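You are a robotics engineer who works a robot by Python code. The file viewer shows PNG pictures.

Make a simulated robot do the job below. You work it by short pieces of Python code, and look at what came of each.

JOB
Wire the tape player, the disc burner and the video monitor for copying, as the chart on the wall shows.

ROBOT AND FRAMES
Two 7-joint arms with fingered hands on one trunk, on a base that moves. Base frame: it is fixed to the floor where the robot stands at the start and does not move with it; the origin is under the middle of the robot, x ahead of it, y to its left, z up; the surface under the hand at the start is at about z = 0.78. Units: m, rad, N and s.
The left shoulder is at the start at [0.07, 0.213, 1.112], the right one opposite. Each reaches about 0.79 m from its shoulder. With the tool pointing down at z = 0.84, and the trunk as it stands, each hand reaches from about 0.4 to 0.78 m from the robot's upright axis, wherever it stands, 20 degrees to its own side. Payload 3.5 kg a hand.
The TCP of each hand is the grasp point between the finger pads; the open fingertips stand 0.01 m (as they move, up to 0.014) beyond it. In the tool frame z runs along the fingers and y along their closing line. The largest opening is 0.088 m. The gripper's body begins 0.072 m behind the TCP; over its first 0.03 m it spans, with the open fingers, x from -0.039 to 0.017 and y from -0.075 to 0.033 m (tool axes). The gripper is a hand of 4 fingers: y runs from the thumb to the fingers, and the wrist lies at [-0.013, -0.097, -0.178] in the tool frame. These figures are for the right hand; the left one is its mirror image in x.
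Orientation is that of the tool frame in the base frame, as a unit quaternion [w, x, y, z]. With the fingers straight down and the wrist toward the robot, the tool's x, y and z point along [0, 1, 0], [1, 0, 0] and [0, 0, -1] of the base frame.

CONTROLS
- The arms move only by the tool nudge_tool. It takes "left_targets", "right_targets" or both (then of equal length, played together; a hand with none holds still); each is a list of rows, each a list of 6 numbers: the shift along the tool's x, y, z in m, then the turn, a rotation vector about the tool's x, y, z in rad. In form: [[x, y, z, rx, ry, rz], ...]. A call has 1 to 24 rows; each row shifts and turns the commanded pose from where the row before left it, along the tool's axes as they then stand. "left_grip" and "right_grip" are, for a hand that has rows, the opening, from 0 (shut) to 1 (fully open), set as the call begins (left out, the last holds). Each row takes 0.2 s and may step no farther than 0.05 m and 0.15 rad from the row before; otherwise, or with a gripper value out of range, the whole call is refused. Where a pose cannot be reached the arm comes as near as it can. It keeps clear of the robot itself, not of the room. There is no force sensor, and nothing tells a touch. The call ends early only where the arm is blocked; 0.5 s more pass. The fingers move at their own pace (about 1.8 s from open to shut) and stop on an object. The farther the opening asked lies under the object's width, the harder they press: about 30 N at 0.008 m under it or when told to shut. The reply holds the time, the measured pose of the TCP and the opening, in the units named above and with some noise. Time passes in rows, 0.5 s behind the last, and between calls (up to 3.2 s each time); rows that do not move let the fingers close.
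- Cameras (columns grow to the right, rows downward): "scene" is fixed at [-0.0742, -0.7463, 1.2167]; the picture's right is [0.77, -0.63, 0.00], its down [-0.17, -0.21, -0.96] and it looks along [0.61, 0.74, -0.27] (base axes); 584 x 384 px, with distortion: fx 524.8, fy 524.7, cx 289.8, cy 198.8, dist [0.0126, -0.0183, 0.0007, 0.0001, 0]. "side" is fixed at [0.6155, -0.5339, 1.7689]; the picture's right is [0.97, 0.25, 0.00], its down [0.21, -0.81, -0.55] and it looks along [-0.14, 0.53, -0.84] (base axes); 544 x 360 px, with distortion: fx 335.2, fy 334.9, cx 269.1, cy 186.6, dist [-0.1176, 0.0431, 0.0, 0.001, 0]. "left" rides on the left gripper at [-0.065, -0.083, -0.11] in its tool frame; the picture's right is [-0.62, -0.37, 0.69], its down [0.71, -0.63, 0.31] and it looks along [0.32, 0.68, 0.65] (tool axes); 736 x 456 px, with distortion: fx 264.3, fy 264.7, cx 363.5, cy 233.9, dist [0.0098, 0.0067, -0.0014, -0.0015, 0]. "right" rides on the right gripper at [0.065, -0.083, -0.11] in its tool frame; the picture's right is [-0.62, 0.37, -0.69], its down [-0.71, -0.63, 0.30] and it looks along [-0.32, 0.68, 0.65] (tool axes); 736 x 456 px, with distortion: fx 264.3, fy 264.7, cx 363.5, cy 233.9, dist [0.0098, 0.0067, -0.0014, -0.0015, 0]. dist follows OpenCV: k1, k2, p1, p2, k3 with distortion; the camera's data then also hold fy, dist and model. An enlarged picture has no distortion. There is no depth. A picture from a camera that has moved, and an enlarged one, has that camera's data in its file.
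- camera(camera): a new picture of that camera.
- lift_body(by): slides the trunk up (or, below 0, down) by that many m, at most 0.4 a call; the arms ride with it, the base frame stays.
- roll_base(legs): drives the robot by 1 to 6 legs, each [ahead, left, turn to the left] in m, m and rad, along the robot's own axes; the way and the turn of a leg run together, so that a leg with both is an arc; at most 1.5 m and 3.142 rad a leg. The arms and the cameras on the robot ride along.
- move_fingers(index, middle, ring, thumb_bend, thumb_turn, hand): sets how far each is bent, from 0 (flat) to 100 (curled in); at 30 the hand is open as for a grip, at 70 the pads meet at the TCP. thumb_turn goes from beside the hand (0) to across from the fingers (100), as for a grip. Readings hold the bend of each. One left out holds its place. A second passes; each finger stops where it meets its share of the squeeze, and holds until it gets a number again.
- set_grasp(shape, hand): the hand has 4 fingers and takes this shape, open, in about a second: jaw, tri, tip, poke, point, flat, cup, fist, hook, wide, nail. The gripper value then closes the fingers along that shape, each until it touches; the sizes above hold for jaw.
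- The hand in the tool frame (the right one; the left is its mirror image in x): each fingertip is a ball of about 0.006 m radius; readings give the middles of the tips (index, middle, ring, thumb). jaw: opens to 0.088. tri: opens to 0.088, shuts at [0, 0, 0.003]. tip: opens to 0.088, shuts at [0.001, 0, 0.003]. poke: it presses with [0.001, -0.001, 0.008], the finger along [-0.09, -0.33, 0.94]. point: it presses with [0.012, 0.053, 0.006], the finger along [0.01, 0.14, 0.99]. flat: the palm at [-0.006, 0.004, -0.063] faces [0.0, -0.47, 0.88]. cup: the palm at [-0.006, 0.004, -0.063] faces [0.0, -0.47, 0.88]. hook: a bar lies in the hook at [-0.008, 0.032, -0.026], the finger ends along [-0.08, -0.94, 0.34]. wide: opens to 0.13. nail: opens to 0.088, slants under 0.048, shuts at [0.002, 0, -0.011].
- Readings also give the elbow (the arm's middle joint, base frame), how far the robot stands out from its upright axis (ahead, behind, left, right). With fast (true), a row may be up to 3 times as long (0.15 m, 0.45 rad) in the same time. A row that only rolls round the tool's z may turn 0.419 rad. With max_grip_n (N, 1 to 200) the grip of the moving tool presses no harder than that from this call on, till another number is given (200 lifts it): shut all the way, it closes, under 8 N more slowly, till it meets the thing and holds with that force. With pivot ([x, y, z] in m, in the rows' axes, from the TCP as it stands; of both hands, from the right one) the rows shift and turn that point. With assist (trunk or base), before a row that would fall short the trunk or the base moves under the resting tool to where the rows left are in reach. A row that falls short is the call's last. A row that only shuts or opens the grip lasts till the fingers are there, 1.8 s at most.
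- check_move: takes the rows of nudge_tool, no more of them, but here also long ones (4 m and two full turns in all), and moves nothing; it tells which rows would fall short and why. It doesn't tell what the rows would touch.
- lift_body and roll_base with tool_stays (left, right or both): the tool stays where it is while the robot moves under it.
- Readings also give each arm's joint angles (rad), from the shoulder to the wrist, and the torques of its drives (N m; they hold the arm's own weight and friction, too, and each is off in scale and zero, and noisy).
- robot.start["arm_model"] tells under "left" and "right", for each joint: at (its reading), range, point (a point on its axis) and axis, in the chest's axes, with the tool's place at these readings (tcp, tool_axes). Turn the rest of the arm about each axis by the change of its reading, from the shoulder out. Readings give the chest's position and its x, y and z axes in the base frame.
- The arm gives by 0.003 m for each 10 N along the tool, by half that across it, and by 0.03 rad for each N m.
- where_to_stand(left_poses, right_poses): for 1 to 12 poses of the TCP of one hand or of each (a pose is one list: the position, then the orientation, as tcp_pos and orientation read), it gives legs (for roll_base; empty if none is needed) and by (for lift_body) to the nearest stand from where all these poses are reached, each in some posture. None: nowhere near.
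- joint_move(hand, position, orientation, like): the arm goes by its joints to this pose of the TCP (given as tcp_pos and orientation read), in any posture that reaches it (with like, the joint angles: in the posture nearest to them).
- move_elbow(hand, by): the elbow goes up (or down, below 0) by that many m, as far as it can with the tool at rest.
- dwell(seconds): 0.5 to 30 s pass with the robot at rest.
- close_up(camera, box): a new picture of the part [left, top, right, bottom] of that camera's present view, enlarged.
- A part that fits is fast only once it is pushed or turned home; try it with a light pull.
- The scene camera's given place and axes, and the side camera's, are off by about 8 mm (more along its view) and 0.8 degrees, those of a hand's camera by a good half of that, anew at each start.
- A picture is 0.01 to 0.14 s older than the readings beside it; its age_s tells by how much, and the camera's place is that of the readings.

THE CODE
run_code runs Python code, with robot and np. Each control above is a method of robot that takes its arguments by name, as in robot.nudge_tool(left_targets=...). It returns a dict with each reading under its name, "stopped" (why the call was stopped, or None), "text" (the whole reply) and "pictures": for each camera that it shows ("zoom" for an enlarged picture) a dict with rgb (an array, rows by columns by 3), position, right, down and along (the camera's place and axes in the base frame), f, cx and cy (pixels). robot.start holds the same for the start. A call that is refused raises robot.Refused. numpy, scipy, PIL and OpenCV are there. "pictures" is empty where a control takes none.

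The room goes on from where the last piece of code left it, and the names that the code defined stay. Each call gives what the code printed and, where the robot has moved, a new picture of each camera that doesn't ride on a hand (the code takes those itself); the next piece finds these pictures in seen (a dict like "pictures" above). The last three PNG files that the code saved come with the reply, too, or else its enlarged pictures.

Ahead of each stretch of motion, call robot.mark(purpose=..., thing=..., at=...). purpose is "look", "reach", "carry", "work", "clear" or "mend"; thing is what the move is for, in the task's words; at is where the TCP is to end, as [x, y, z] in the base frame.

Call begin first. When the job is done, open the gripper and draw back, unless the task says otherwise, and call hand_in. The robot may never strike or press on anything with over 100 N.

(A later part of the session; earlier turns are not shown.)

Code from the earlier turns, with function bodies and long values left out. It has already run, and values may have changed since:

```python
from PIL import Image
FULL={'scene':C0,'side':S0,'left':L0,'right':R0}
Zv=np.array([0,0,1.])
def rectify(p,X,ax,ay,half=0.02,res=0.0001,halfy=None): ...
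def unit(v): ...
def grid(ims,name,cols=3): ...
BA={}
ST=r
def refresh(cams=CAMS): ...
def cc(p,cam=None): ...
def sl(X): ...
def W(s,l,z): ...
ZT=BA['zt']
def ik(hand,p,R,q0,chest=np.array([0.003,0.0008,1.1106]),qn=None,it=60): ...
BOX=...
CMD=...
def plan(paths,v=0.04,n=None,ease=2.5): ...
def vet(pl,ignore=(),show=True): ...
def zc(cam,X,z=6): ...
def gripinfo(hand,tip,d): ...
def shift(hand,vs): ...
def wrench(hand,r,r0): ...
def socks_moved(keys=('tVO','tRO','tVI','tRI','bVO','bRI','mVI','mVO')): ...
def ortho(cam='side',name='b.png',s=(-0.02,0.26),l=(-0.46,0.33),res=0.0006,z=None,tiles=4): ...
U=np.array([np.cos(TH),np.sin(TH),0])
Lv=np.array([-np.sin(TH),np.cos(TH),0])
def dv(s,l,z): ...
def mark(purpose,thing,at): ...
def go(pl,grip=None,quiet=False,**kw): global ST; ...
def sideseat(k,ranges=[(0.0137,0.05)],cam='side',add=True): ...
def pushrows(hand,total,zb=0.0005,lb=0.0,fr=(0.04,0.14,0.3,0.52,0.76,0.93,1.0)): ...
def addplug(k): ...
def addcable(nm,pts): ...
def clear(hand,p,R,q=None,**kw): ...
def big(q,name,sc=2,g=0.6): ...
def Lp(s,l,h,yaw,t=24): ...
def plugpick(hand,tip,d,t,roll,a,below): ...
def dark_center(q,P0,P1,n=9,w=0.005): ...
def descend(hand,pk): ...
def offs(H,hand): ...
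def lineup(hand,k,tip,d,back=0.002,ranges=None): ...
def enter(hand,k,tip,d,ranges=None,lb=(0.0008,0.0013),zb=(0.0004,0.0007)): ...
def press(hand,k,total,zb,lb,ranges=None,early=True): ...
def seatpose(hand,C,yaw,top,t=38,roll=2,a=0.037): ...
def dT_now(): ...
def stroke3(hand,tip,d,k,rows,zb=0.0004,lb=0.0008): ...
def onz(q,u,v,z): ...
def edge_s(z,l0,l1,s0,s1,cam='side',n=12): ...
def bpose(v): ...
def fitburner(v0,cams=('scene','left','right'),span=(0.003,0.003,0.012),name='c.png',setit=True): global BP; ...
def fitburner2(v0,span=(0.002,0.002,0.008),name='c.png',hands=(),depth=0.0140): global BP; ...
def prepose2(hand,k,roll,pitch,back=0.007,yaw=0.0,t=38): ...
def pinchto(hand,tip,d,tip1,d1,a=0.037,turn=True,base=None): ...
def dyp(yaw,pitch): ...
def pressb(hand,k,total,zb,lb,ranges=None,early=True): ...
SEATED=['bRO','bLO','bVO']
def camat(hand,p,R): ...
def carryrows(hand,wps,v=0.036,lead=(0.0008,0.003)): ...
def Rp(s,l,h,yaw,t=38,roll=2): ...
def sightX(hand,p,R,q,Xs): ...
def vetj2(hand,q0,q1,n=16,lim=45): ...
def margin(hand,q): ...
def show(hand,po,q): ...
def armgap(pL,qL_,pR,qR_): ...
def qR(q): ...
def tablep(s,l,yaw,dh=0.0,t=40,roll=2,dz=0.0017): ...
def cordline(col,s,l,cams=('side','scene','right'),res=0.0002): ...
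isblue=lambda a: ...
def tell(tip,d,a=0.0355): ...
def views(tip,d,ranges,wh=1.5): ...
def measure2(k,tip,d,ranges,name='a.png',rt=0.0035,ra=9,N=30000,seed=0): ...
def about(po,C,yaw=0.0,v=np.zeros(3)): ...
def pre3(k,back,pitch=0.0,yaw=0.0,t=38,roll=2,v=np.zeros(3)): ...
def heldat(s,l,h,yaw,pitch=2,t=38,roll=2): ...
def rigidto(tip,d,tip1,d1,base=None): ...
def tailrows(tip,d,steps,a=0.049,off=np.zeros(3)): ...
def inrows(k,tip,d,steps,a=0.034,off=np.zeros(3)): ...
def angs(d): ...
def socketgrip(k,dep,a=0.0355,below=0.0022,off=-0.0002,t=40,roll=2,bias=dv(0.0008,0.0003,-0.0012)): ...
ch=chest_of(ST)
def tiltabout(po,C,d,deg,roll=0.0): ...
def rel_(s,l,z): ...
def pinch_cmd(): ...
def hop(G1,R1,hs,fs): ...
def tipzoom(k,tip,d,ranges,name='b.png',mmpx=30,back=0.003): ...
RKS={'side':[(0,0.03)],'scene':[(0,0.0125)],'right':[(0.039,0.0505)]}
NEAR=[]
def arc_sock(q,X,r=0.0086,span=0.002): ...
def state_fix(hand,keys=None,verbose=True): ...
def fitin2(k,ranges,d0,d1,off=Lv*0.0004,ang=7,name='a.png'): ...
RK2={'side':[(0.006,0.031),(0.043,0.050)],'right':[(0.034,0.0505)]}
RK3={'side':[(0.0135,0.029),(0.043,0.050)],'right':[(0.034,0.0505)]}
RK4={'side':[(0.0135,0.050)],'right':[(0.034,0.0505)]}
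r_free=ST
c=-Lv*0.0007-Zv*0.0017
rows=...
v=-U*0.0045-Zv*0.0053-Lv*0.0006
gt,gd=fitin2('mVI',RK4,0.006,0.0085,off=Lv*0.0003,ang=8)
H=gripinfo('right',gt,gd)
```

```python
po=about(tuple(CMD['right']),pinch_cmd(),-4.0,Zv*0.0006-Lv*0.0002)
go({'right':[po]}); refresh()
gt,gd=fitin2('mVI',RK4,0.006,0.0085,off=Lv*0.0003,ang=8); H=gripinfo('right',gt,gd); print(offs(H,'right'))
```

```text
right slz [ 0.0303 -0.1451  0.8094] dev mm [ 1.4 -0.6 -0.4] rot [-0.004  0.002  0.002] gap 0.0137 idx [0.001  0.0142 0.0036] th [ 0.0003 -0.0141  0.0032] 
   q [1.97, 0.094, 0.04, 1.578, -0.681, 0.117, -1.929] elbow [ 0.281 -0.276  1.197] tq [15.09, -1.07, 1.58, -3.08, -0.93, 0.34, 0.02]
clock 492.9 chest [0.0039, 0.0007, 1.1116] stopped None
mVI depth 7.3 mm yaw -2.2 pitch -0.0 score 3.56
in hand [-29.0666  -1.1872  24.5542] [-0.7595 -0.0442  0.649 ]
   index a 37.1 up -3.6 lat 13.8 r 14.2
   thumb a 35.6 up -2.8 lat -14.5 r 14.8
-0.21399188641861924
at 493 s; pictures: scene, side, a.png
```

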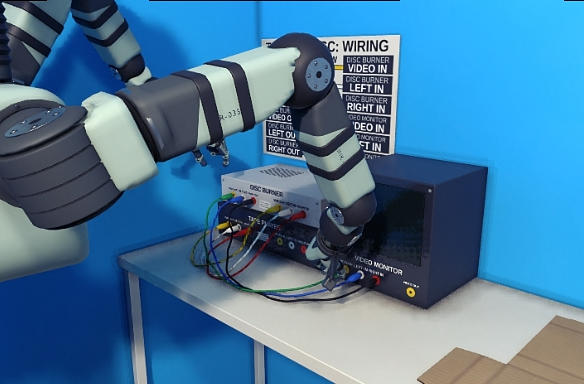

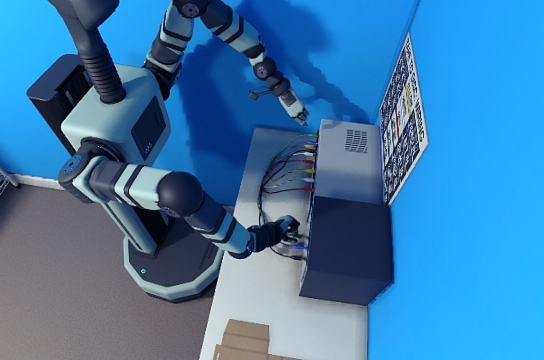

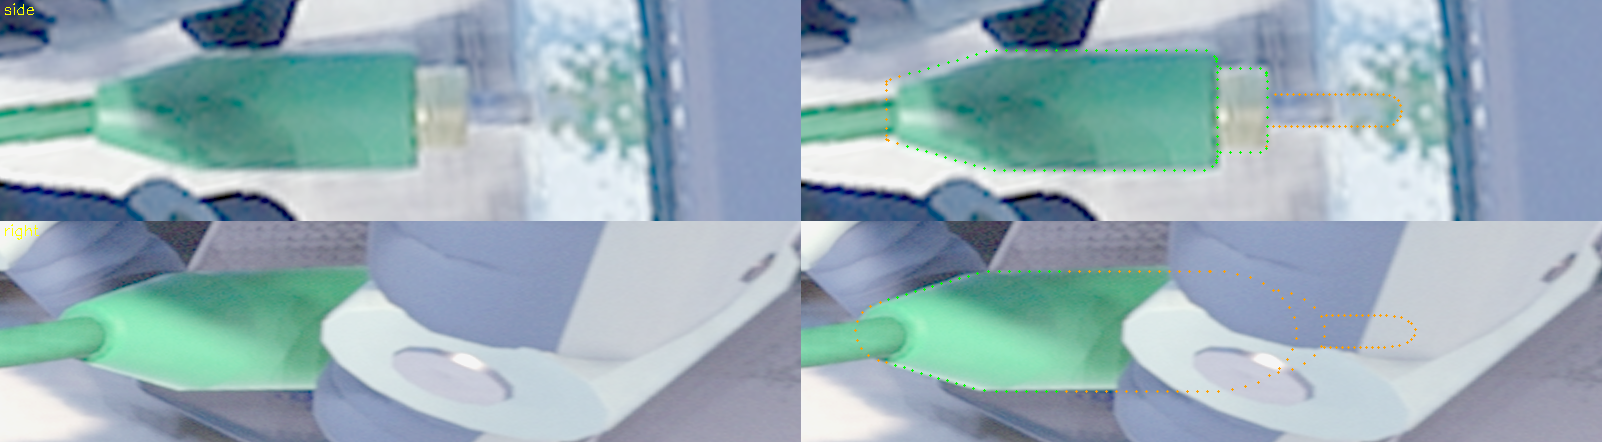

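```python
mark('work','green plug into the monitor VIDEO IN',CMD['right'][0]+U*0.015)
v=U*0.003+Zv*0.0001+Lv*0.0001
go(shift('right',[v*0.0,v*0.3,v]),grip={'right':0},max_grip_n=30)
print('force',wrench('right',ST,r_free)); refresh()
gt,gd=fitin2('mVI',RK3,0.006,0.009,off=Lv*0.0003,ang=8); H=gripinfo('right',gt,gd); print(offs(H,'right'))
```

```text
right slz [ 0.0302 -0.1441  0.8083] dev mm [ 4.3  0.3 -1.6] rot [-0.004  0.004  0.002] gap 0.0042 idx [0.0007 0.0092 0.0041] th [-0.0002 -0.0075  0.0021] 
   q [1.969, 0.093, 0.042, 1.571, -0.677, 0.113, -1.922] elbow [ 0.278 -0.275  1.194] tq [15.3, -0.66, 1.6, -4.31, -1.03, 0.76, -0.06]
clock 494.6 chest [0.0035, 0.0005, 1.1116] stopped None
force [ 2.9 -0.2 -0.1]
mVI depth 7.5 mm yaw -1.0 pitch 1.4 score 3.18
in hand [-29.2903  -0.47    23.7749] [-0.7773 -0.0229  0.6287]
   index a 35.9 up -3.6 lat 8.8 r 9.5
   thumb a 36.1 up -1.4 lat -7.9 r 8.0
0.06803764927668793
at 495 s; pictures: scene, side, a.png
```

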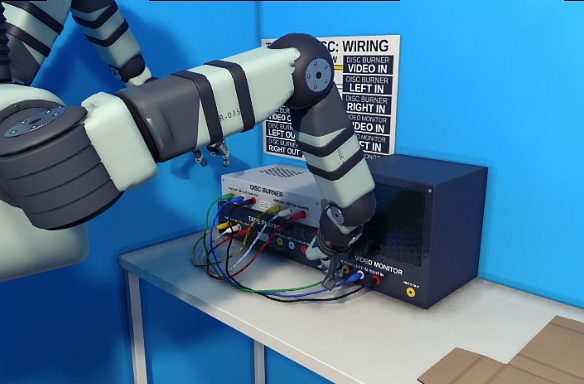

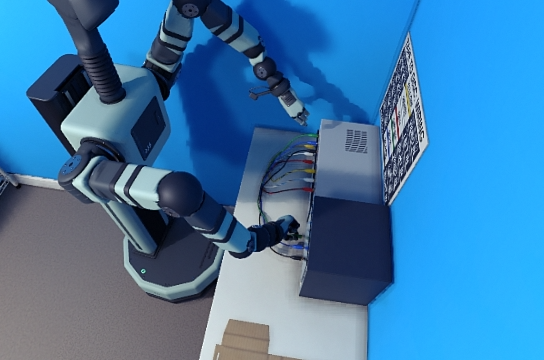

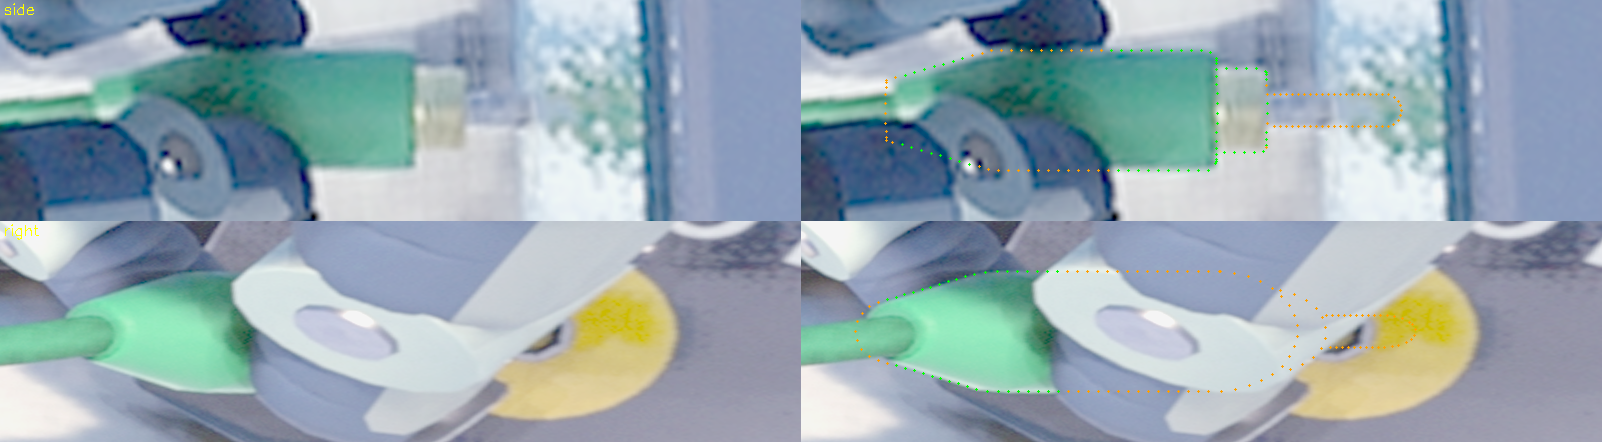

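```python
fr=(0.12,0.42,0.78,1.0)
go(shift('right',[U*0.0126*f+(Zv*0.0011-Lv*0.0017)*min(1,f*2) for f in fr])); print('force',wrench('right',ST,r_free)); refresh()
gt,gd=fitin2('mVI',RK3,0.009,0.0148,off=Lv*0.0003,ang=6); H=gripinfo('right',gt,gd); print(offs(H,'right')); socks_moved(('mVO',))
```

```text
right slz [ 0.0234 -0.1429  0.8104] dev mm [10.   3.1 -0.6] rot [-0.001  0.015  0.009] gap 0.0045 idx [0.0007 0.0092 0.0041] th [ 0.0044 -0.008   0.0014] 
   q [1.951, 0.091, 0.047, 1.517, -0.674, 0.073, -1.894] elbow [ 0.279 -0.275  1.192] tq [18.71, 0.78, 1.03, -9.67, -0.25, 3.1, -0.31]
clock 495.7 chest [0.0003, 0.0005, 1.1113] stopped None
force [16.6  1.1  1.1]
mVI depth 9.7 mm yaw -3.2 pitch 0.6 score 3.10
in hand [-25.5161  -2.5139  22.027 ] [-0.7717 -0.0692  0.6323]
   index a 32.4 up -2.7 lat 9.5 r 9.9
   thumb a 35.7 up -3.0 lat -8.0 r 8.5
0.8648383724725941
sockets seen off (l,z) mm {'mVO': [-0.1, -0.0]}
at 496 s; pictures: scene, side, a.png
```

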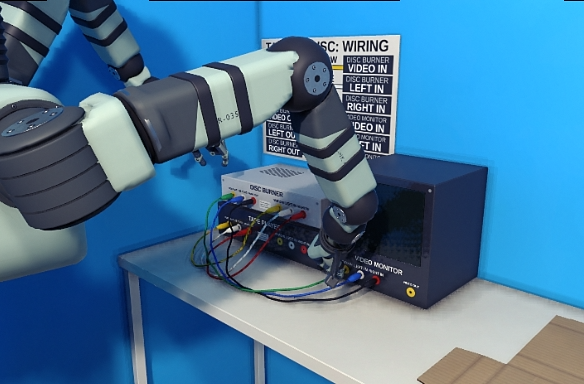

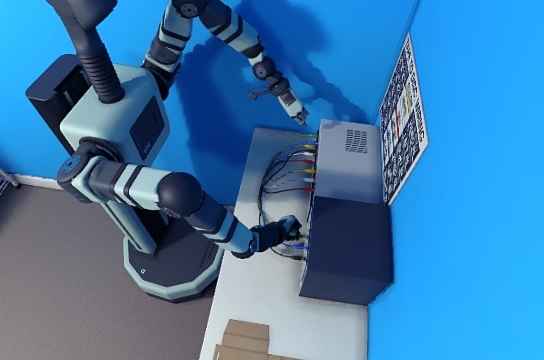

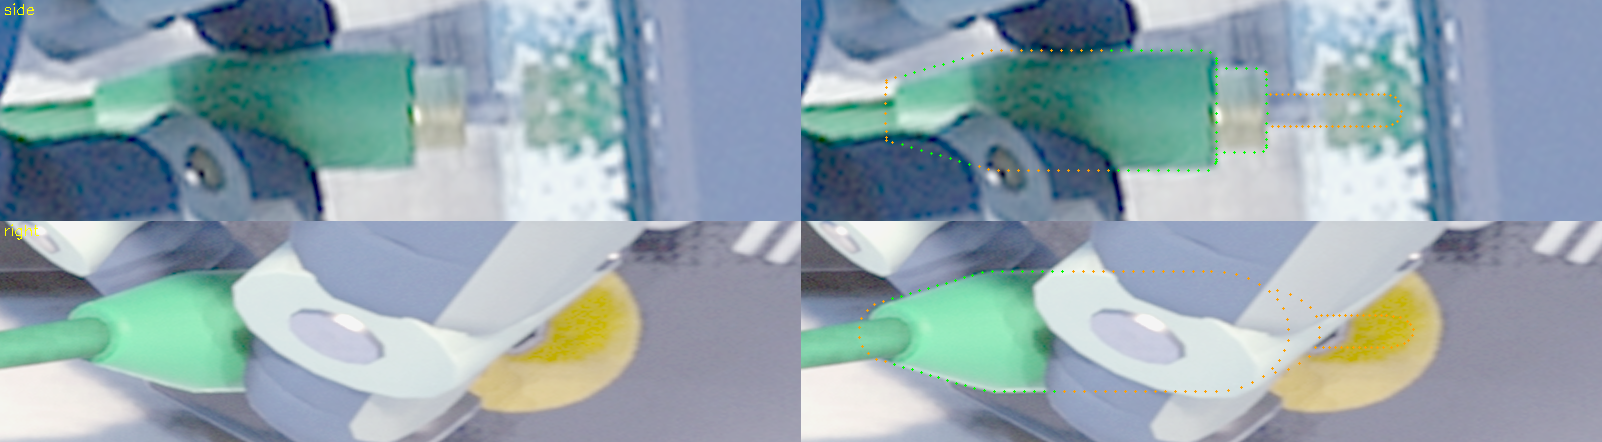

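```python
go(shift('right',[-Lv*0.0014+Zv*0.0002,-Lv*0.0018+Zv*0.0002])); print('force',wrench('right',ST,r_free)); refresh()
gt,gd=fitin2('mVI',RK3,0.009,0.0148,off=Lv*0.0003,ang=6); H=gripinfo('right',gt,gd); print(offs(H,'right')); socks_moved(('mVO',))
```

```text
right slz [ 0.0239 -0.1434  0.8111] dev mm [10.6  4.5 -0.1] rot [-0.001  0.015  0.014] gap 0.0046 idx [0.0007 0.0092 0.0041] th [ 0.0052 -0.0075  0.0016] 
   q [1.95, 0.093, 0.045, 1.51, -0.677, 0.065, -1.894] elbow [ 0.279 -0.276  1.192] tq [19.12, 2.01, 0.39, -9.78, 0.07, 3.29, -0.42]
clock 496.3 chest [0.0006, 0.0009, 1.1112] stopped None
force [16.6  3.1  0.2]
mVI depth 9.9 mm yaw -3.7 pitch 0.6 score 3.10
in hand [-25.1954  -2.4379  21.9011] [-0.7732 -0.0781  0.6294]
   index a 32.1 up -2.5 lat 9.2 r 9.5
   thumb a 35.9 up -3.4 lat -7.9 r 8.6
1.076651023106702
sockets seen off (l,z) mm {'mVO': [-0.1, -0.0]}
at 496 s; pictures: scene, side, a.png
```

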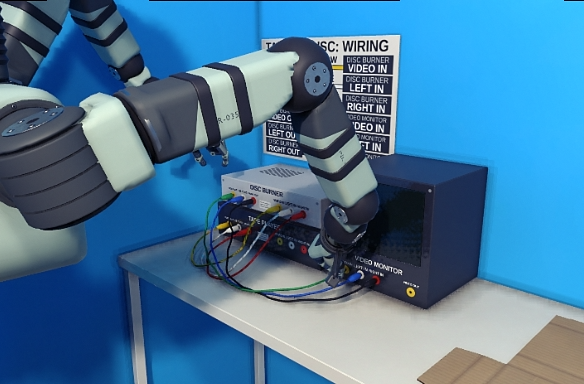

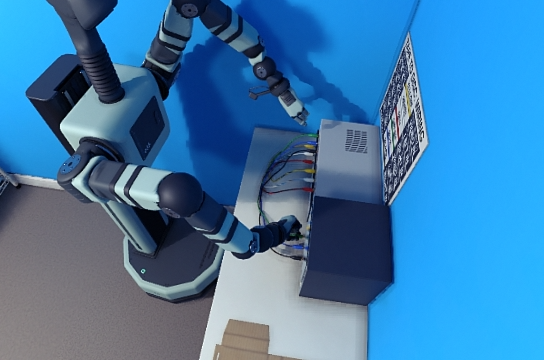

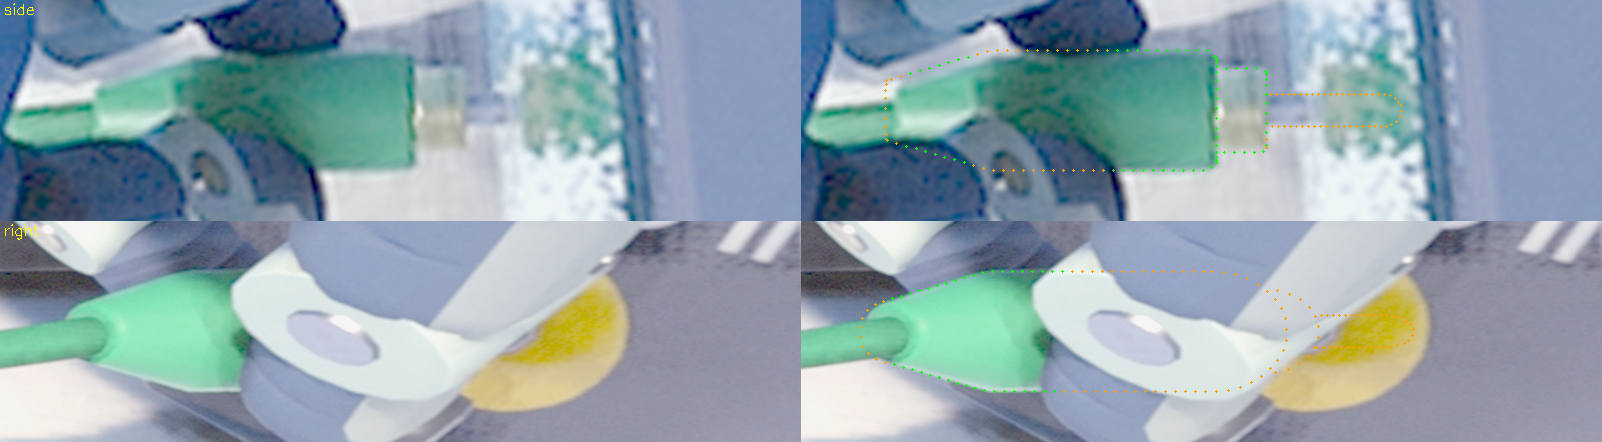

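```python
go(shift('right',[-Lv*0.0016,-Lv*0.0024+U*0.0008])); print('force',wrench('right',ST,r_free)); refresh()
gt,gd=fitin2('mVI',RK3,0.009,0.0148,off=Lv*0.0003,ang=6); H=gripinfo('right',gt,gd); print(offs(H,'right')); socks_moved(('mVO',))
```

```text
right slz [ 0.0196 -0.1464  0.8104] dev mm [ 7.1  3.9 -0.8] rot [0.001 0.011 0.015] gap 0.0047 idx [0.0008 0.0099 0.004 ] th [ 0.0023 -0.008   0.0017] 
   q [1.946, 0.098, 0.044, 1.501, -0.684, 0.059, -1.895] elbow [ 0.28  -0.278  1.189] tq [17.96, 2.63, -0.86, -8.34, 0.34, 2.49, -0.27]
clock 497.1 chest [0.0024, 0.0004, 1.1113] stopped None
force [10.7  5.7 -1.2]
mVI depth 14.0 mm yaw -1.0 pitch -0.9 score 3.28
in hand [-25.2886  -0.9746  22.446 ] [-0.7573 -0.0337  0.6522]
   index a 32.2 up -3.0 lat 9.8 r 10.3
   thumb a 34.2 up -2.3 lat -8.2 r 8.5
0.5052506552284709
sockets seen off (l,z) mm {'mVO': [-0.0, -0.0]}
at 497 s; pictures: scene, side, a.png
```

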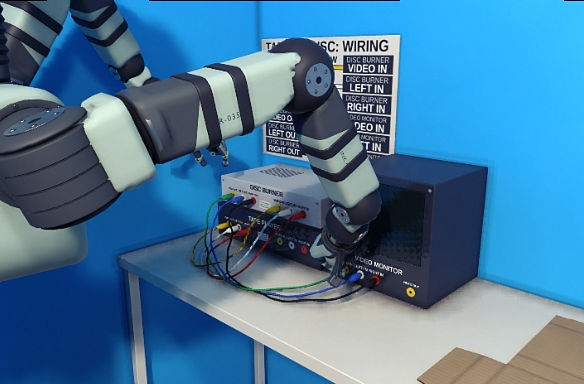

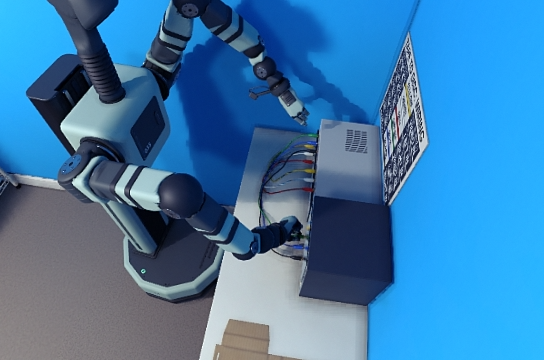

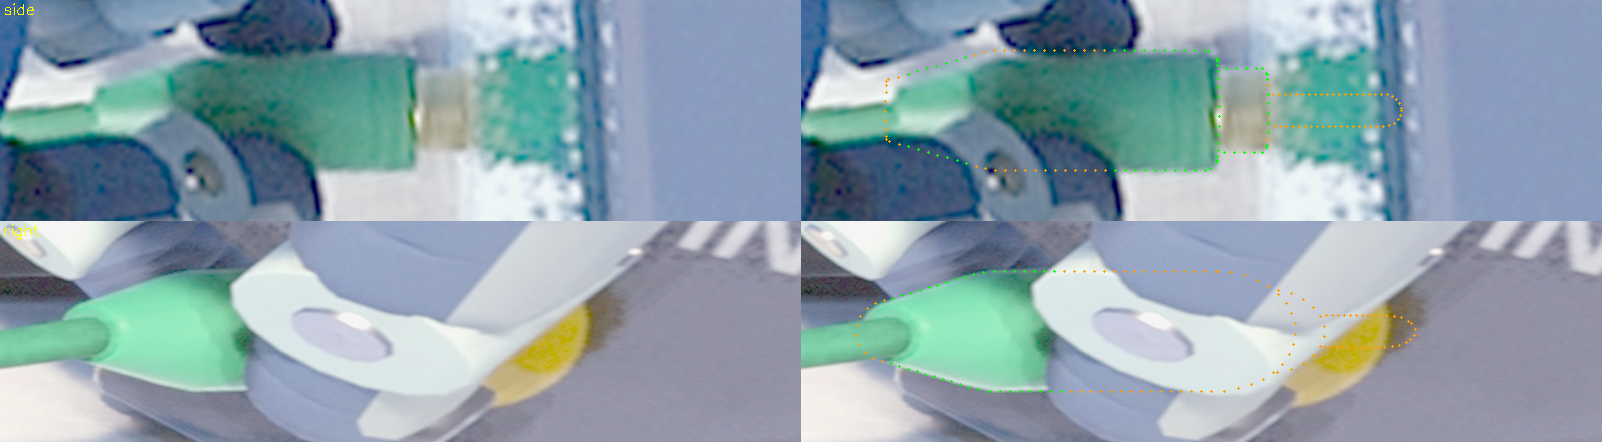

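```python
mark('work','green plug in the monitor VIDEO IN: light pull',CMD['right'][0]-U*0.0105)
go(pushrows('right',-0.0106,-0.0008,0.0042,fr=(.45,.85,1)))
print('force',wrench('right',ST,r_free)); refresh()
gt,gd=fitin2('mVI',RK3,0.009,0.0148,off=Lv*0.0003,ang=6); H=gripinfo('right',gt,gd); print(offs(H,'right'))
print(ST['text'])
```

```text
right slz [ 0.0216 -0.1455  0.81  ] dev mm [-1.5  0.5 -0.4] rot [-0.003  0.    -0.   ] gap 0.0047 idx [0.0008 0.0099 0.004 ] th [-0.0002 -0.0071  0.0013] 
   q [1.96, 0.094, 0.04, 1.543, -0.681, 0.101, -1.913] elbow [ 0.28  -0.276  1.193] tq [14.98, -1.3, 1.55, -2.17, -1.0, -0.08, 0.03]
clock 497.8 chest [0.0045, 0.0003, 1.1108] stopped None
force [-2.5  0.4 -0.8]
mVI depth 14.0 mm yaw 1.2 pitch -0.8 score 3.30
in hand [-27.6457   1.1119  23.5356] [-0.7513  0.0176  0.6597]
   index a 34.1 up -4.1 lat 9.4 r 10.2
   thumb a 35.4 up -1.4 lat -7.6 r 7.7
-0.5551957343571979
clock: 497.8
left_tcp_pos: [0.5218, 0.242, 0.9838]
left_orientation: [-0.098, 0.901, 0.327, 0.268]
left_finger_gap: 0.0357
left_shape: tip
left_bend: [54.0, 93.0, 95.0, 55.0, 100.0]
left_fingertips: [[0.0002, 0.0245, 0.003], [0.007, -0.0035, -0.0393], [0.0217, -0.0055, -0.047], [0.0, -0.0241, 0.0021]]
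left_joint angles: [2.693, -0.098, -0.374, 2.169, -0.583, 0.232, -1.166]
left_joint torques: [11.76, -1.31, -2.48, -2.44, -0.62, 0.55, -0.01]
left_elbow: [0.2209, 0.1949, 1.3635]
right_tcp_pos: [0.5956, -0.0809, 0.81]
right_orientation: [0.347, -0.056, 0.936, 0.008]
right_finger_gap: 0.0047
right_shape: tip
right_bend: [65.0, 100.0, 100.0, 67.0, 100.0]
right_fingertips: [[0.0008, 0.0099, 0.004], [-0.0067, -0.003, -0.0488], [-0.0219, -0.0038, -0.0549], [-0.0002, -0.0071, 0.0013]]
right_joint angles: [1.96, 0.094, 0.04, 1.543, -0.681, 0.101, -1.913]
right_joint torques: [14.98, -1.3, 1.55, -2.17, -1.0, -0.08, 0.03]
right_elbow: [0.3531, -0.2389, 1.1929]
right joints allow a turn about the tool's z of: [4.887, -1.222]
trunk travel left (down, up): [-0.675, 0.165]
robot x, y, heading: [0.002, 0.0003, 0.001]
stands out: [0.608, 0.265, 0.323, 0.288]
chest position: [0.0045, 0.0003, 1.1108]
chest axes: [[1.0, -0.0001, -0.004], [0.0001, 1.0, -0.0002], [0.004, 0.0002, 1.0]]
at 498 s; pictures: scene, side, a.png
```

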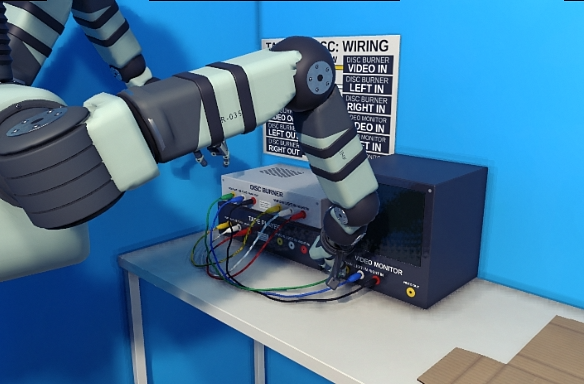

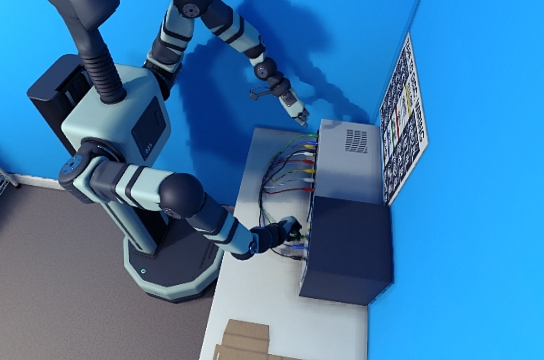

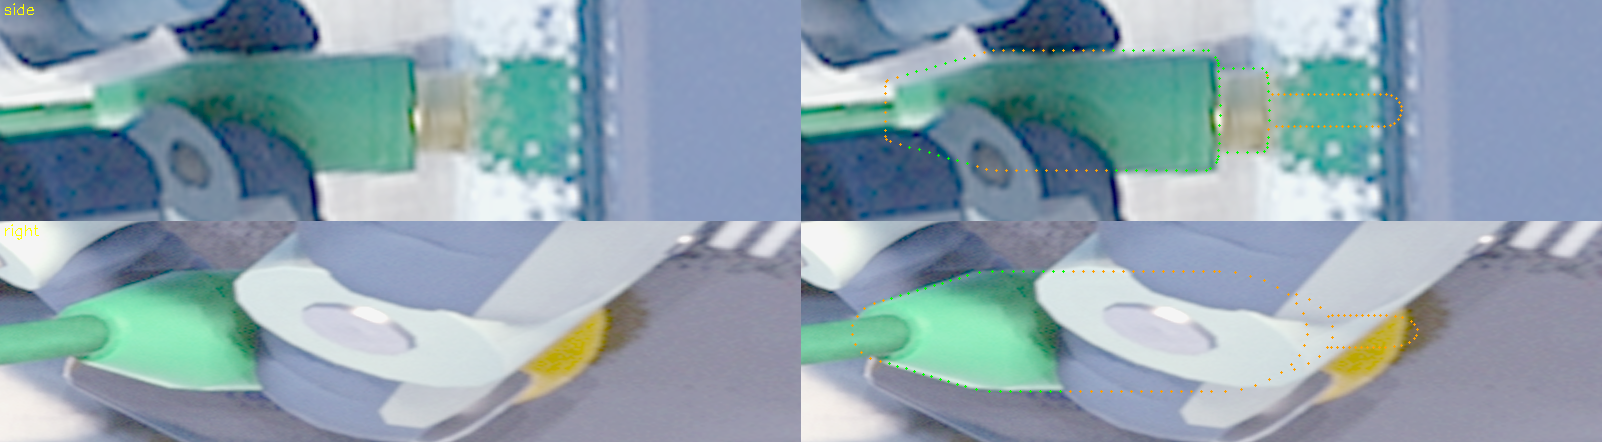

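```python
SEATED.append('mVI'); addplug('mVI'); NEAR[:]=[]
addcable('green',[(0.037,-0.145,0.028),(0.07,-0.144,0.027),(0.11,-0.135,0.022),(0.15,-0.11,0.014),(0.175,-0.06,0.005)])
p0,R0=CMD['right']
lead=[(p0+U*0.0015+Lv*0.0003,R0),(p0+U*0.0015+Lv*0.0005+Zv*0.004,R0),(p0+Zv*0.014-U*0.002+Lv*0.0005,R0)]
keepR=CMD['right']; CMD['right']=list(lead[-1])
endR=Rp(0.125,-0.235,0.175,-8,t=38)
pL,RL=CMD['left']; endL=(pL+dv(0.03,-0.02,0.015),RL)
pl2=plan({'right':[Rp(0.045,-0.153,0.085,-1,t=41),endR],'left':[endL]},v=0.035); CMD['right']=keepR
full={'right':lead+pl2['right'],'left':[tuple(CMD['left'])]*3+pl2['left']}; vet(full)
for hd in ('right','left'):
    q=np.array(ST[hd+'_joint angles'])
    for po in full[hd]:
        q,e=ik(hd,*po,q,ch); print(hd,((sl(po[0])-[0,0,ZT])*1000).round(0),end=' '); show(hd,po,q)
    print(clear(hd,*full[hd][-1],q,chest=ch))
print(BOX)
```

```text
right 11 rows; ikerr 0.0000 q [ 2.61  0.23 -0.22  2.13 -0.69 -0.02 -1.94] {'tape': (38, 9, 0), 'monitor': (12, 9, 0), 'table': (22, 0, 0), 'mLI': (4, 6, 0), 'blue': (9, 6, 0), 'mRI': (37, 6, 0), 'mVI': (3, 0, 0), 'green': (14, 2, 0)} | ['every row is in reach']
left 11 rows; ikerr 0.0001 q [ 2.8  -0.17 -0.34  2.27 -0.57  0.23 -1.11] {'wallL': (39, 22, 0)} | ['every row is in reach']
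right [  22. -146.   30.]   q [ 1.94  0.1   0.04  1.52 -0.68  0.09 -1.91] marg 0.5 elbow [ 0.277 -0.276  1.193] {'monitor': (12, 9), 'table': (22, 0), 'mLI': (4, 6), 'blue': (9, 6), 'mVI': (3, 0), 'green': (14, 2)}
right [  22. -146.   34.]   q [ 1.96  0.1   0.04  1.53 -0.68  0.09 -1.9 ] marg 0.5 elbow [ 0.278 -0.276  1.196] {'monitor': (12, 9), 'mLI': (7, 6), 'blue': (12, 6), 'mVI': (4, 0), 'green': (16, 2)}
right [  25. -146.   44.]   q [ 1.99  0.1   0.04  1.57 -0.68  0.09 -1.9 ] marg 0.5 elbow [ 0.281 -0.276  1.207] {'monitor': (16, 9), 'mLI': (11, 1), 'blue': (19, 6), 'mVI': (7, 0), 'green': (16, 0)}
right [  28. -146.   51.]   q [ 2.02  0.1   0.03  1.6  -0.68  0.1  -1.91] marg 0.5 elbow [ 0.284 -0.276  1.215] {'monitor': (19, 9), 'mLI': (16, 1), 'blue': (22, 1), 'mVI': (12, 0), 'green': (19, 0)}
right [  39. -149.   74.]   q [ 2.11  0.1   0.02  1.7  -0.67  0.11 -1.91] marg 0.5 elbow [ 0.295 -0.275  1.24 ] {}
right [  56. -156.  101.]   q [ 2.23  0.11 -0.    1.82 -0.67  0.12 -1.92] marg 0.51 elbow [ 0.311 -0.278  1.268] {}
right [  74. -169.  126.]   q [ 2.33  0.13 -0.04  1.92 -0.68  0.11 -1.92] marg 0.53 elbow [ 0.331 -0.283  1.294] {}
right [  92. -187.  147.]   q [ 2.43  0.16 -0.09  2.01 -0.68  0.08 -1.93] marg 0.51 elbow [ 0.352 -0.292  1.315] {}
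right [ 109. -209.  164.]   q [ 2.52  0.2  -0.15  2.08 -0.69  0.04 -1.93] marg 0.44 elbow [ 0.374 -0.301  1.331] {}
right [ 123. -227.  175.]   q [ 2.59  0.23 -0.21  2.12 -0.69 -0.   -1.94] marg 0.38 elbow [ 0.391 -0.309  1.342] {}
right [ 127. -234.  178.]   q [ 2.61  0.23 -0.23  2.13 -0.69 -0.02 -1.94] marg 0.36 elbow [ 0.396 -0.311  1.344] {}
{'tape': (197, 0), 'burner': (191, 0), 'monitor': (113, 9), 'wallL': (473, 27), 'wallB': (321, 9), 'table': (171, 0), 'tLO': (411, 3), 'tRO': (379, 3), 'tVO': (443, 3), 'bRO': (350, 3), 'bLO': (384, 3), 'bVO': (418, 3), 'bVI': (272, 3), 'bLI': (241, 3), 'bRI': (212, 3), 'mLI': (164, 0), 'blue': (156, 0), 'mRI': (160, 0), 'black': (148, 0), 'mVI': (175, 0), 'green': (163, 0)}
left [ 60. 185. 205.]   q [ 2.68 -0.1  -0.37  2.16 -0.58  0.23 -1.15] marg 0.28 elbow [0.358 0.169 1.365] {}
left [ 60. 185. 205.]   q [ 2.68 -0.1  -0.37  2.16 -0.58  0.23 -1.15] marg 0.28 elbow [0.358 0.169 1.365] {}
left [ 60. 185. 205.]   q [ 2.68 -0.1  -0.37  2.16 -0.58  0.23 -1.15] marg 0.28 elbow [0.358 0.169 1.365] {}
left [ 61. 184. 206.]   q [ 2.69 -0.1  -0.37  2.16 -0.58  0.23 -1.15] marg 0.28 elbow [0.36  0.168 1.366] {}
left [ 65. 182. 208.]   q [ 2.7  -0.11 -0.36  2.18 -0.58  0.23 -1.15] marg 0.27 elbow [0.364 0.166 1.368] {}
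left [ 70. 178. 210.]   q [ 2.72 -0.12 -0.36  2.2  -0.57  0.24 -1.14] marg 0.25 elbow [0.369 0.162 1.37 ] {}
left [ 75. 175. 212.]   q [ 2.74 -0.14 -0.35  2.22 -0.57  0.24 -1.13] marg 0.23 elbow [0.374 0.159 1.372] {}
left [ 80. 172. 215.]   q [ 2.76 -0.15 -0.35  2.24 -0.57  0.24 -1.13] marg 0.21 elbow [0.38  0.156 1.374] {}
left [ 85. 168. 217.]   q [ 2.78 -0.16 -0.34  2.26 -0.57  0.24 -1.12] marg 0.19 elbow [0.385 0.153 1.377] {}
left [ 89. 166. 219.]   q [ 2.79 -0.17 -0.33  2.27 -0.57  0.24 -1.11] marg 0.18 elbow [0.389 0.15  1.378] {}
left [ 90. 165. 220.]   q [ 2.8  -0.18 -0.33  2.28 -0.57  0.24 -1.11] marg 0.17 elbow [0.391 0.149 1.379] {}
{'tape': (145, 0), 'burner': (98, 0), 'monitor': (251, 3), 'wallL': (50, 27), 'wallB': (272, 9), 'table': (213, 0), 'tLO': (173, 0), 'tRO': (172, 0), 'tVO': (180, 1), 'bRO': (104, 0), 'bLO': (105, 0), 'bVO': (116, 1), 'bVI': (144, 0), 'bLI': (168, 3), 'bRI': (193, 3), 'mLI': (366, 3), 'blue': (296, 3), 'mRI': (396, 3), 'black': (310, 3), 'mVI': (337, 3), 'green': (305, 3)}
{'tape': ((-0.2, 0), (-0.081, 0.26), (np.float64(0.7777812370781669), 0.868)), 'burner': ((-0.206, -0.005), (-0.069, 0.252), (0.868, 0.935)), 'monitor': ((-0.205, 0), (-0.329, -0.116), (np.float64(0.7777812370781669), 1.01)), 'wallL': ((-1, 2), (0.32, 1), (0, 3)), 'wallB': ((-1, -0.208), (-2, 2), (0, 3)), 'table': ((-0.21, 0.245), (-2, 0.316), (np.float64(0.7377812370781669), np.float64(0.7777812370781669)))}
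at 498 s; pictures: scene, side
```

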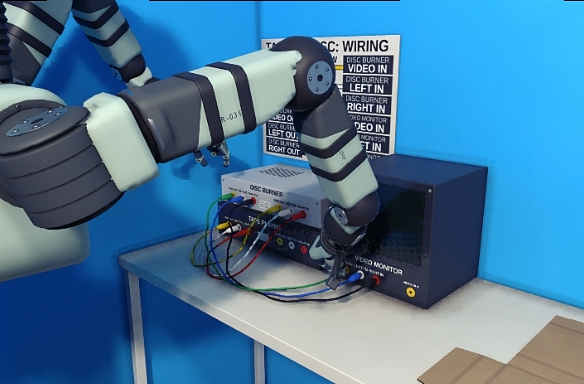

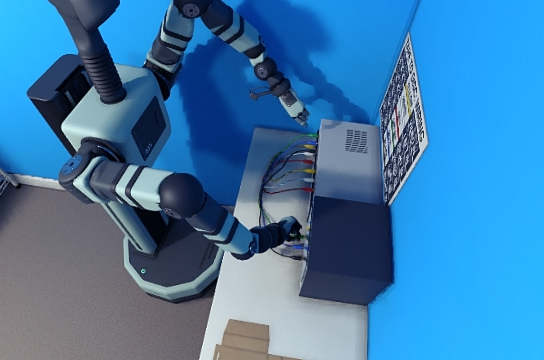

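```python
mark('clear','green plug',endR[0])
go({'right':full['right'][:4]},grip={'right':0.2},quiet=True)
mark('clear','the wired devices (both hands open and drawn back)',endR[0])
go({'right':full['right'][4:],'left':full['left'][4:]},grip={'right':1,'left':1})
refresh()
for k in ('tVO','tLO','tRO','bVO','bLO','bRO','bVI','bLI','bRI','mVI','mLI','mRI'): sideseat(k)
socks_moved(('tVI','tLI','tRI','mVO'))
ortho('side','a.png',s=(-0.03,0.27),l=(-0.36,0.33),res=0.00045)
big(cc(FULL['scene'],'scene'),'b.png',sc=3,g=0.8)
```

```text
right slz [ 0.1296 -0.2332  0.9588] dev mm [ 2.3  0.4 -0.1] rot [ 0.    -0.002  0.001] gap 0.0797 idx [0.0002 0.0471 0.0026] th [-0.0006 -0.0496  0.0007] 
   q [2.621, 0.246, -0.211, 2.147, -0.672, -0.014, -1.951] elbow [ 0.403 -0.317  1.344] tq [10.66, -2.7, 0.97, -3.2, -0.96, 0.17, 0.07]
left slz [0.0896 0.1643 1.0014] dev mm [-0.4 -0.7  0.6] rot [ 0.003 -0.001 -0.006] gap 0.0806 idx [0.0002 0.0486 0.0018] th [ 0.0005 -0.0494  0.0017] 
   q [2.805, -0.171, -0.335, 2.279, -0.572, 0.237, -1.122] elbow [0.393 0.15  1.377] tq [10.26, -0.15, -2.43, -2.63, -0.54, 0.53, -0.04]
clock 500.8 chest [0.0018, -0.0004, 1.1119] stopped None
tVO side axial 0.50 lateral -0.20 mm, angle -0.4, score 6.08
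tLO side axial -0.10 lateral 0.60 mm, angle 1.0, score 4.54
tRO side axial 0.25 lateral -0.05 mm, angle -0.2, score 5.04
bVO side axial 0.20 lateral -0.25 mm, angle -0.8, score 4.59
bLO side axial 0.25 lateral -0.25 mm, angle -1.0, score 5.46
bRO side axial 0.20 lateral -0.40 mm, angle -1.0, score 4.45
bVI side axial 0.20 lateral -0.30 mm, angle -0.8, score 5.56
bLI side axial 0.15 lateral -0.25 mm, angle -0.4, score 4.96
bRI side axial 0.20 lateral -0.35 mm, angle -0.8, score 5.80
mVI side axial 0.35 lateral -0.35 mm, angle 0.2, score 5.18
mLI side axial 0.15 lateral -0.35 mm, angle -0.2, score 5.73
mRI side axial 0.10 lateral -0.30 mm, angle -0.0, score 4.74
sockets seen off (l,z) mm {'tVI': [-0.1, 0.0], 'tLI': [0.1, -0.1], 'tRI': [-0.1, 0.0], 'mVO': [-0.1, -0.0]}
at 516 s; pictures: scene, side, a.png, b.png
```

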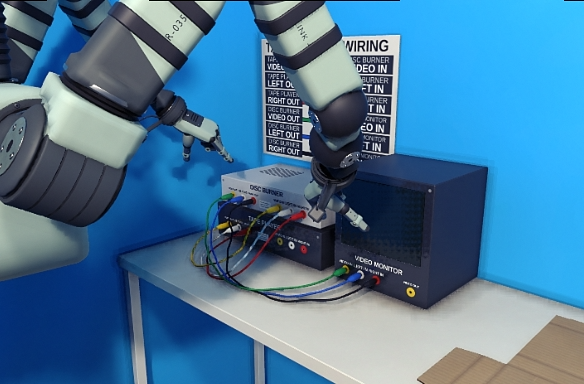

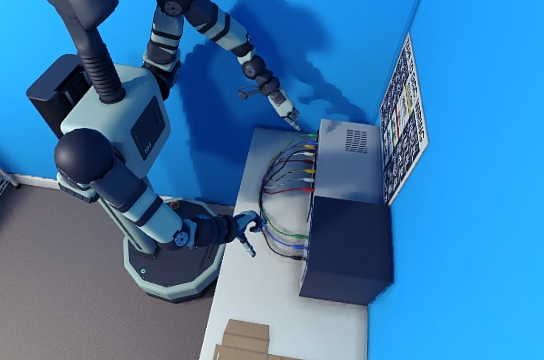

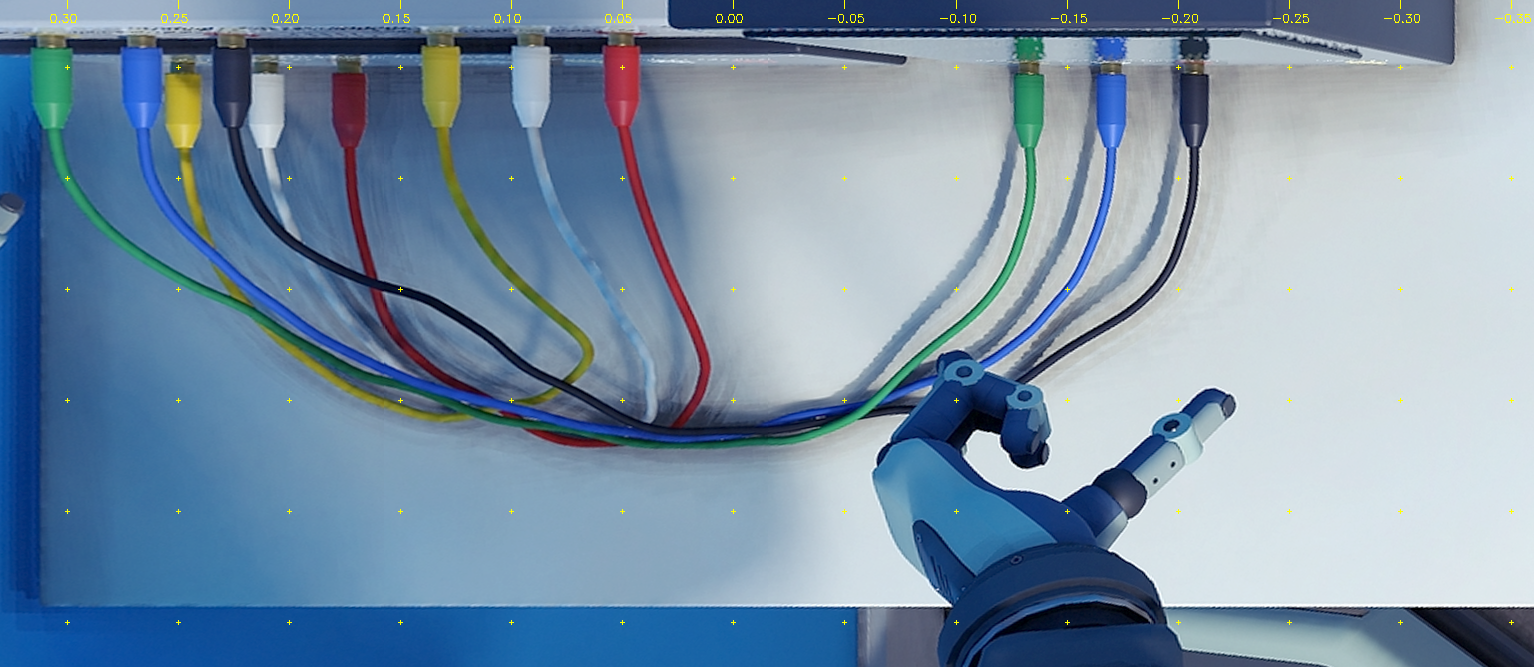

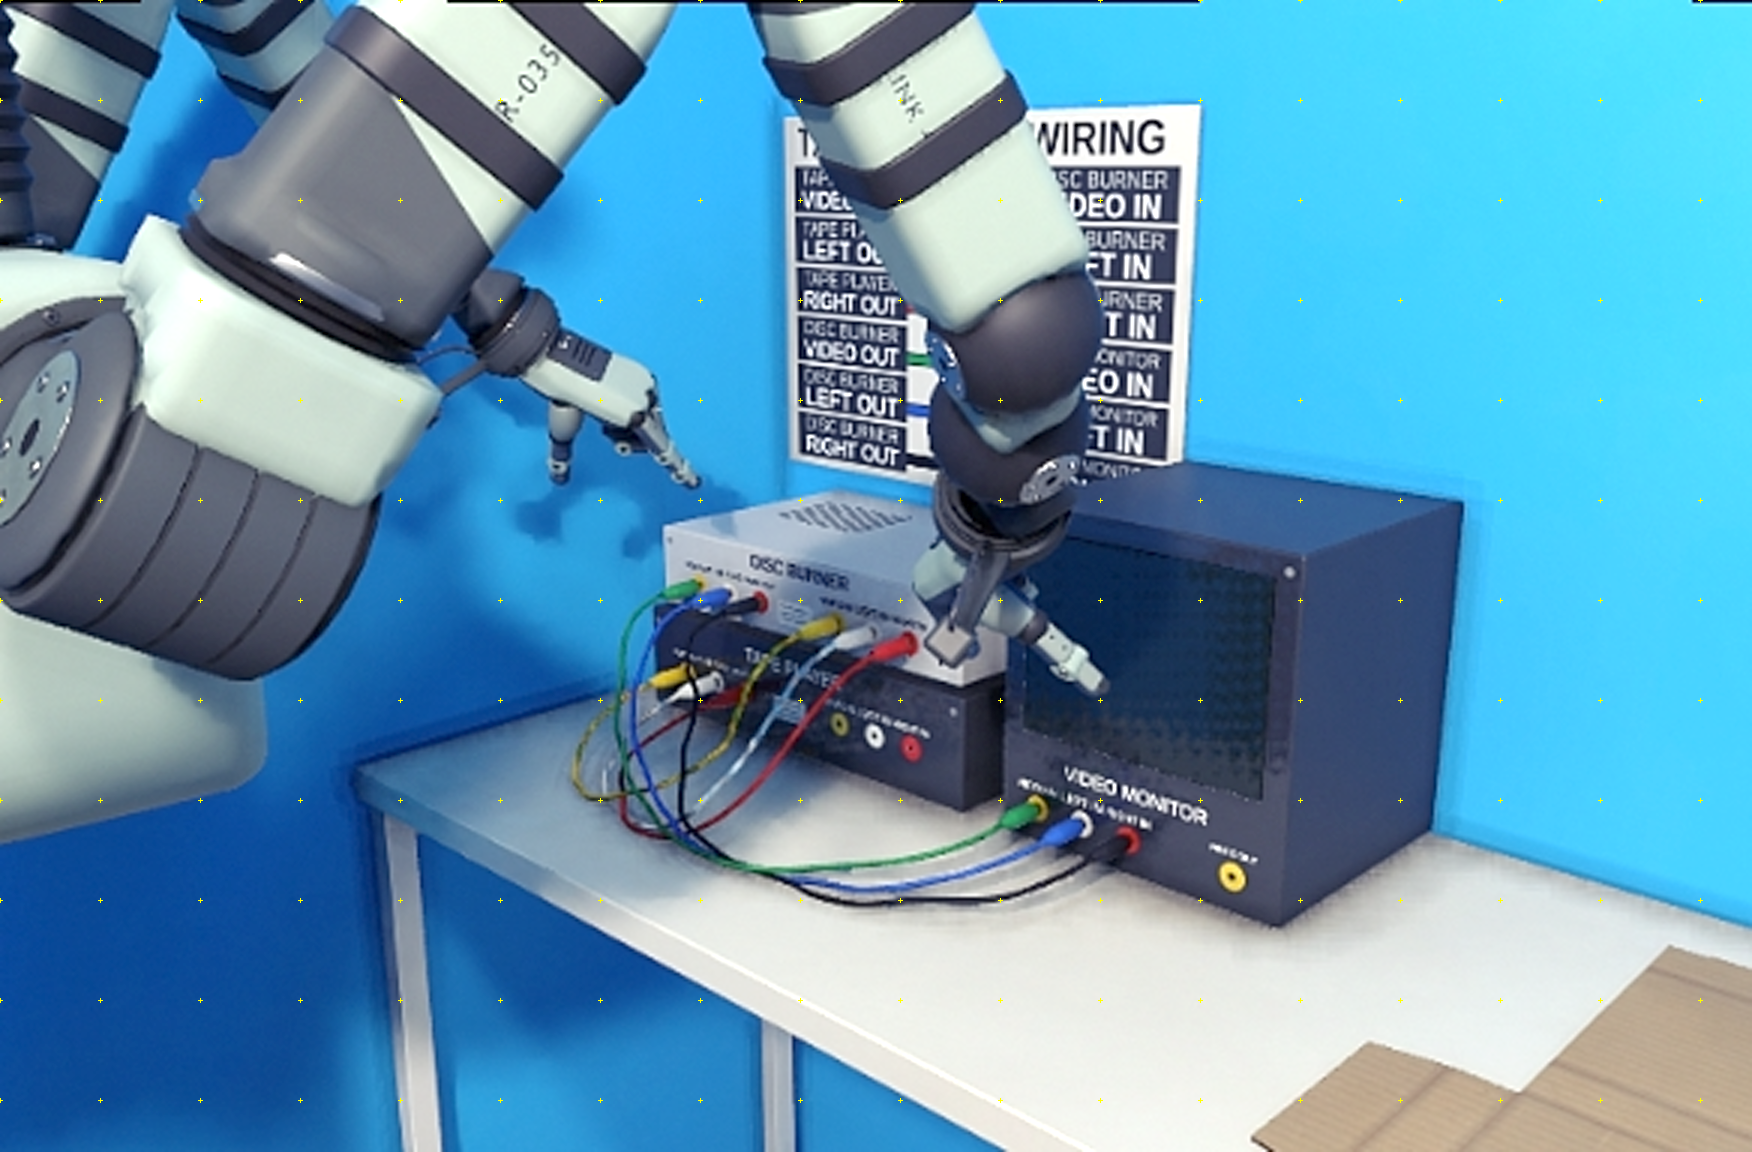

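```python
refresh(); ims=[]
for k in ('tVO','tLO','tRO','bVO','bLO','bRO','bVI','bLI','bRI','mVI','mLI','mRI'):
    S=BA['sock'][k]; q=zc('side',S-U*0.01); c=S-U*0.008; s=unit(np.cross(U,q['position']-c))
    im=rectify(q,c,U,s,0.0135,0.0001,0.011).astype(np.float32); im=(np.clip(im/max(np.percentile(im,99),60),0,1)**0.7*245).astype(np.uint8); ims.append((im,k))
grid(ims,'a.png',6)
ims=[(((zc('scene',BA['sock'][k]-U*0.01,5)['rgb']/255.)**0.7*255).astype(np.uint8),k) for k in ('tLO','bLO','bLI','mLI')]
grid(ims,'b.png',2)
sideseat('tLO',ranges=[(0.0137,0.022)]); sideseat('tVO',ranges=[(0.0137,0.022)]); sideseat('tRO',ranges=[(0.0137,0.022)])
q=robot.close_up(camera='side',box=[365,20,440,220])['pictures']['zoom']; q=cc(q,'side')
C=W(-0.207,0.03,1.08); Image.fromarray(rectify(q,C,-Lv,-Zv,0.26,0.0005,0.19).astype(np.uint8)).save('c.png')
```

```text
tLO side axial -0.10 lateral -0.20 mm, angle -4.4, score 4.01
tVO side axial 0.40 lateral 0.00 mm, angle 0.8, score 4.96
tRO side axial 0.15 lateral -0.25 mm, angle -1.4, score 4.39
at 529 s; pictures: a.png, b.png, c.png
```

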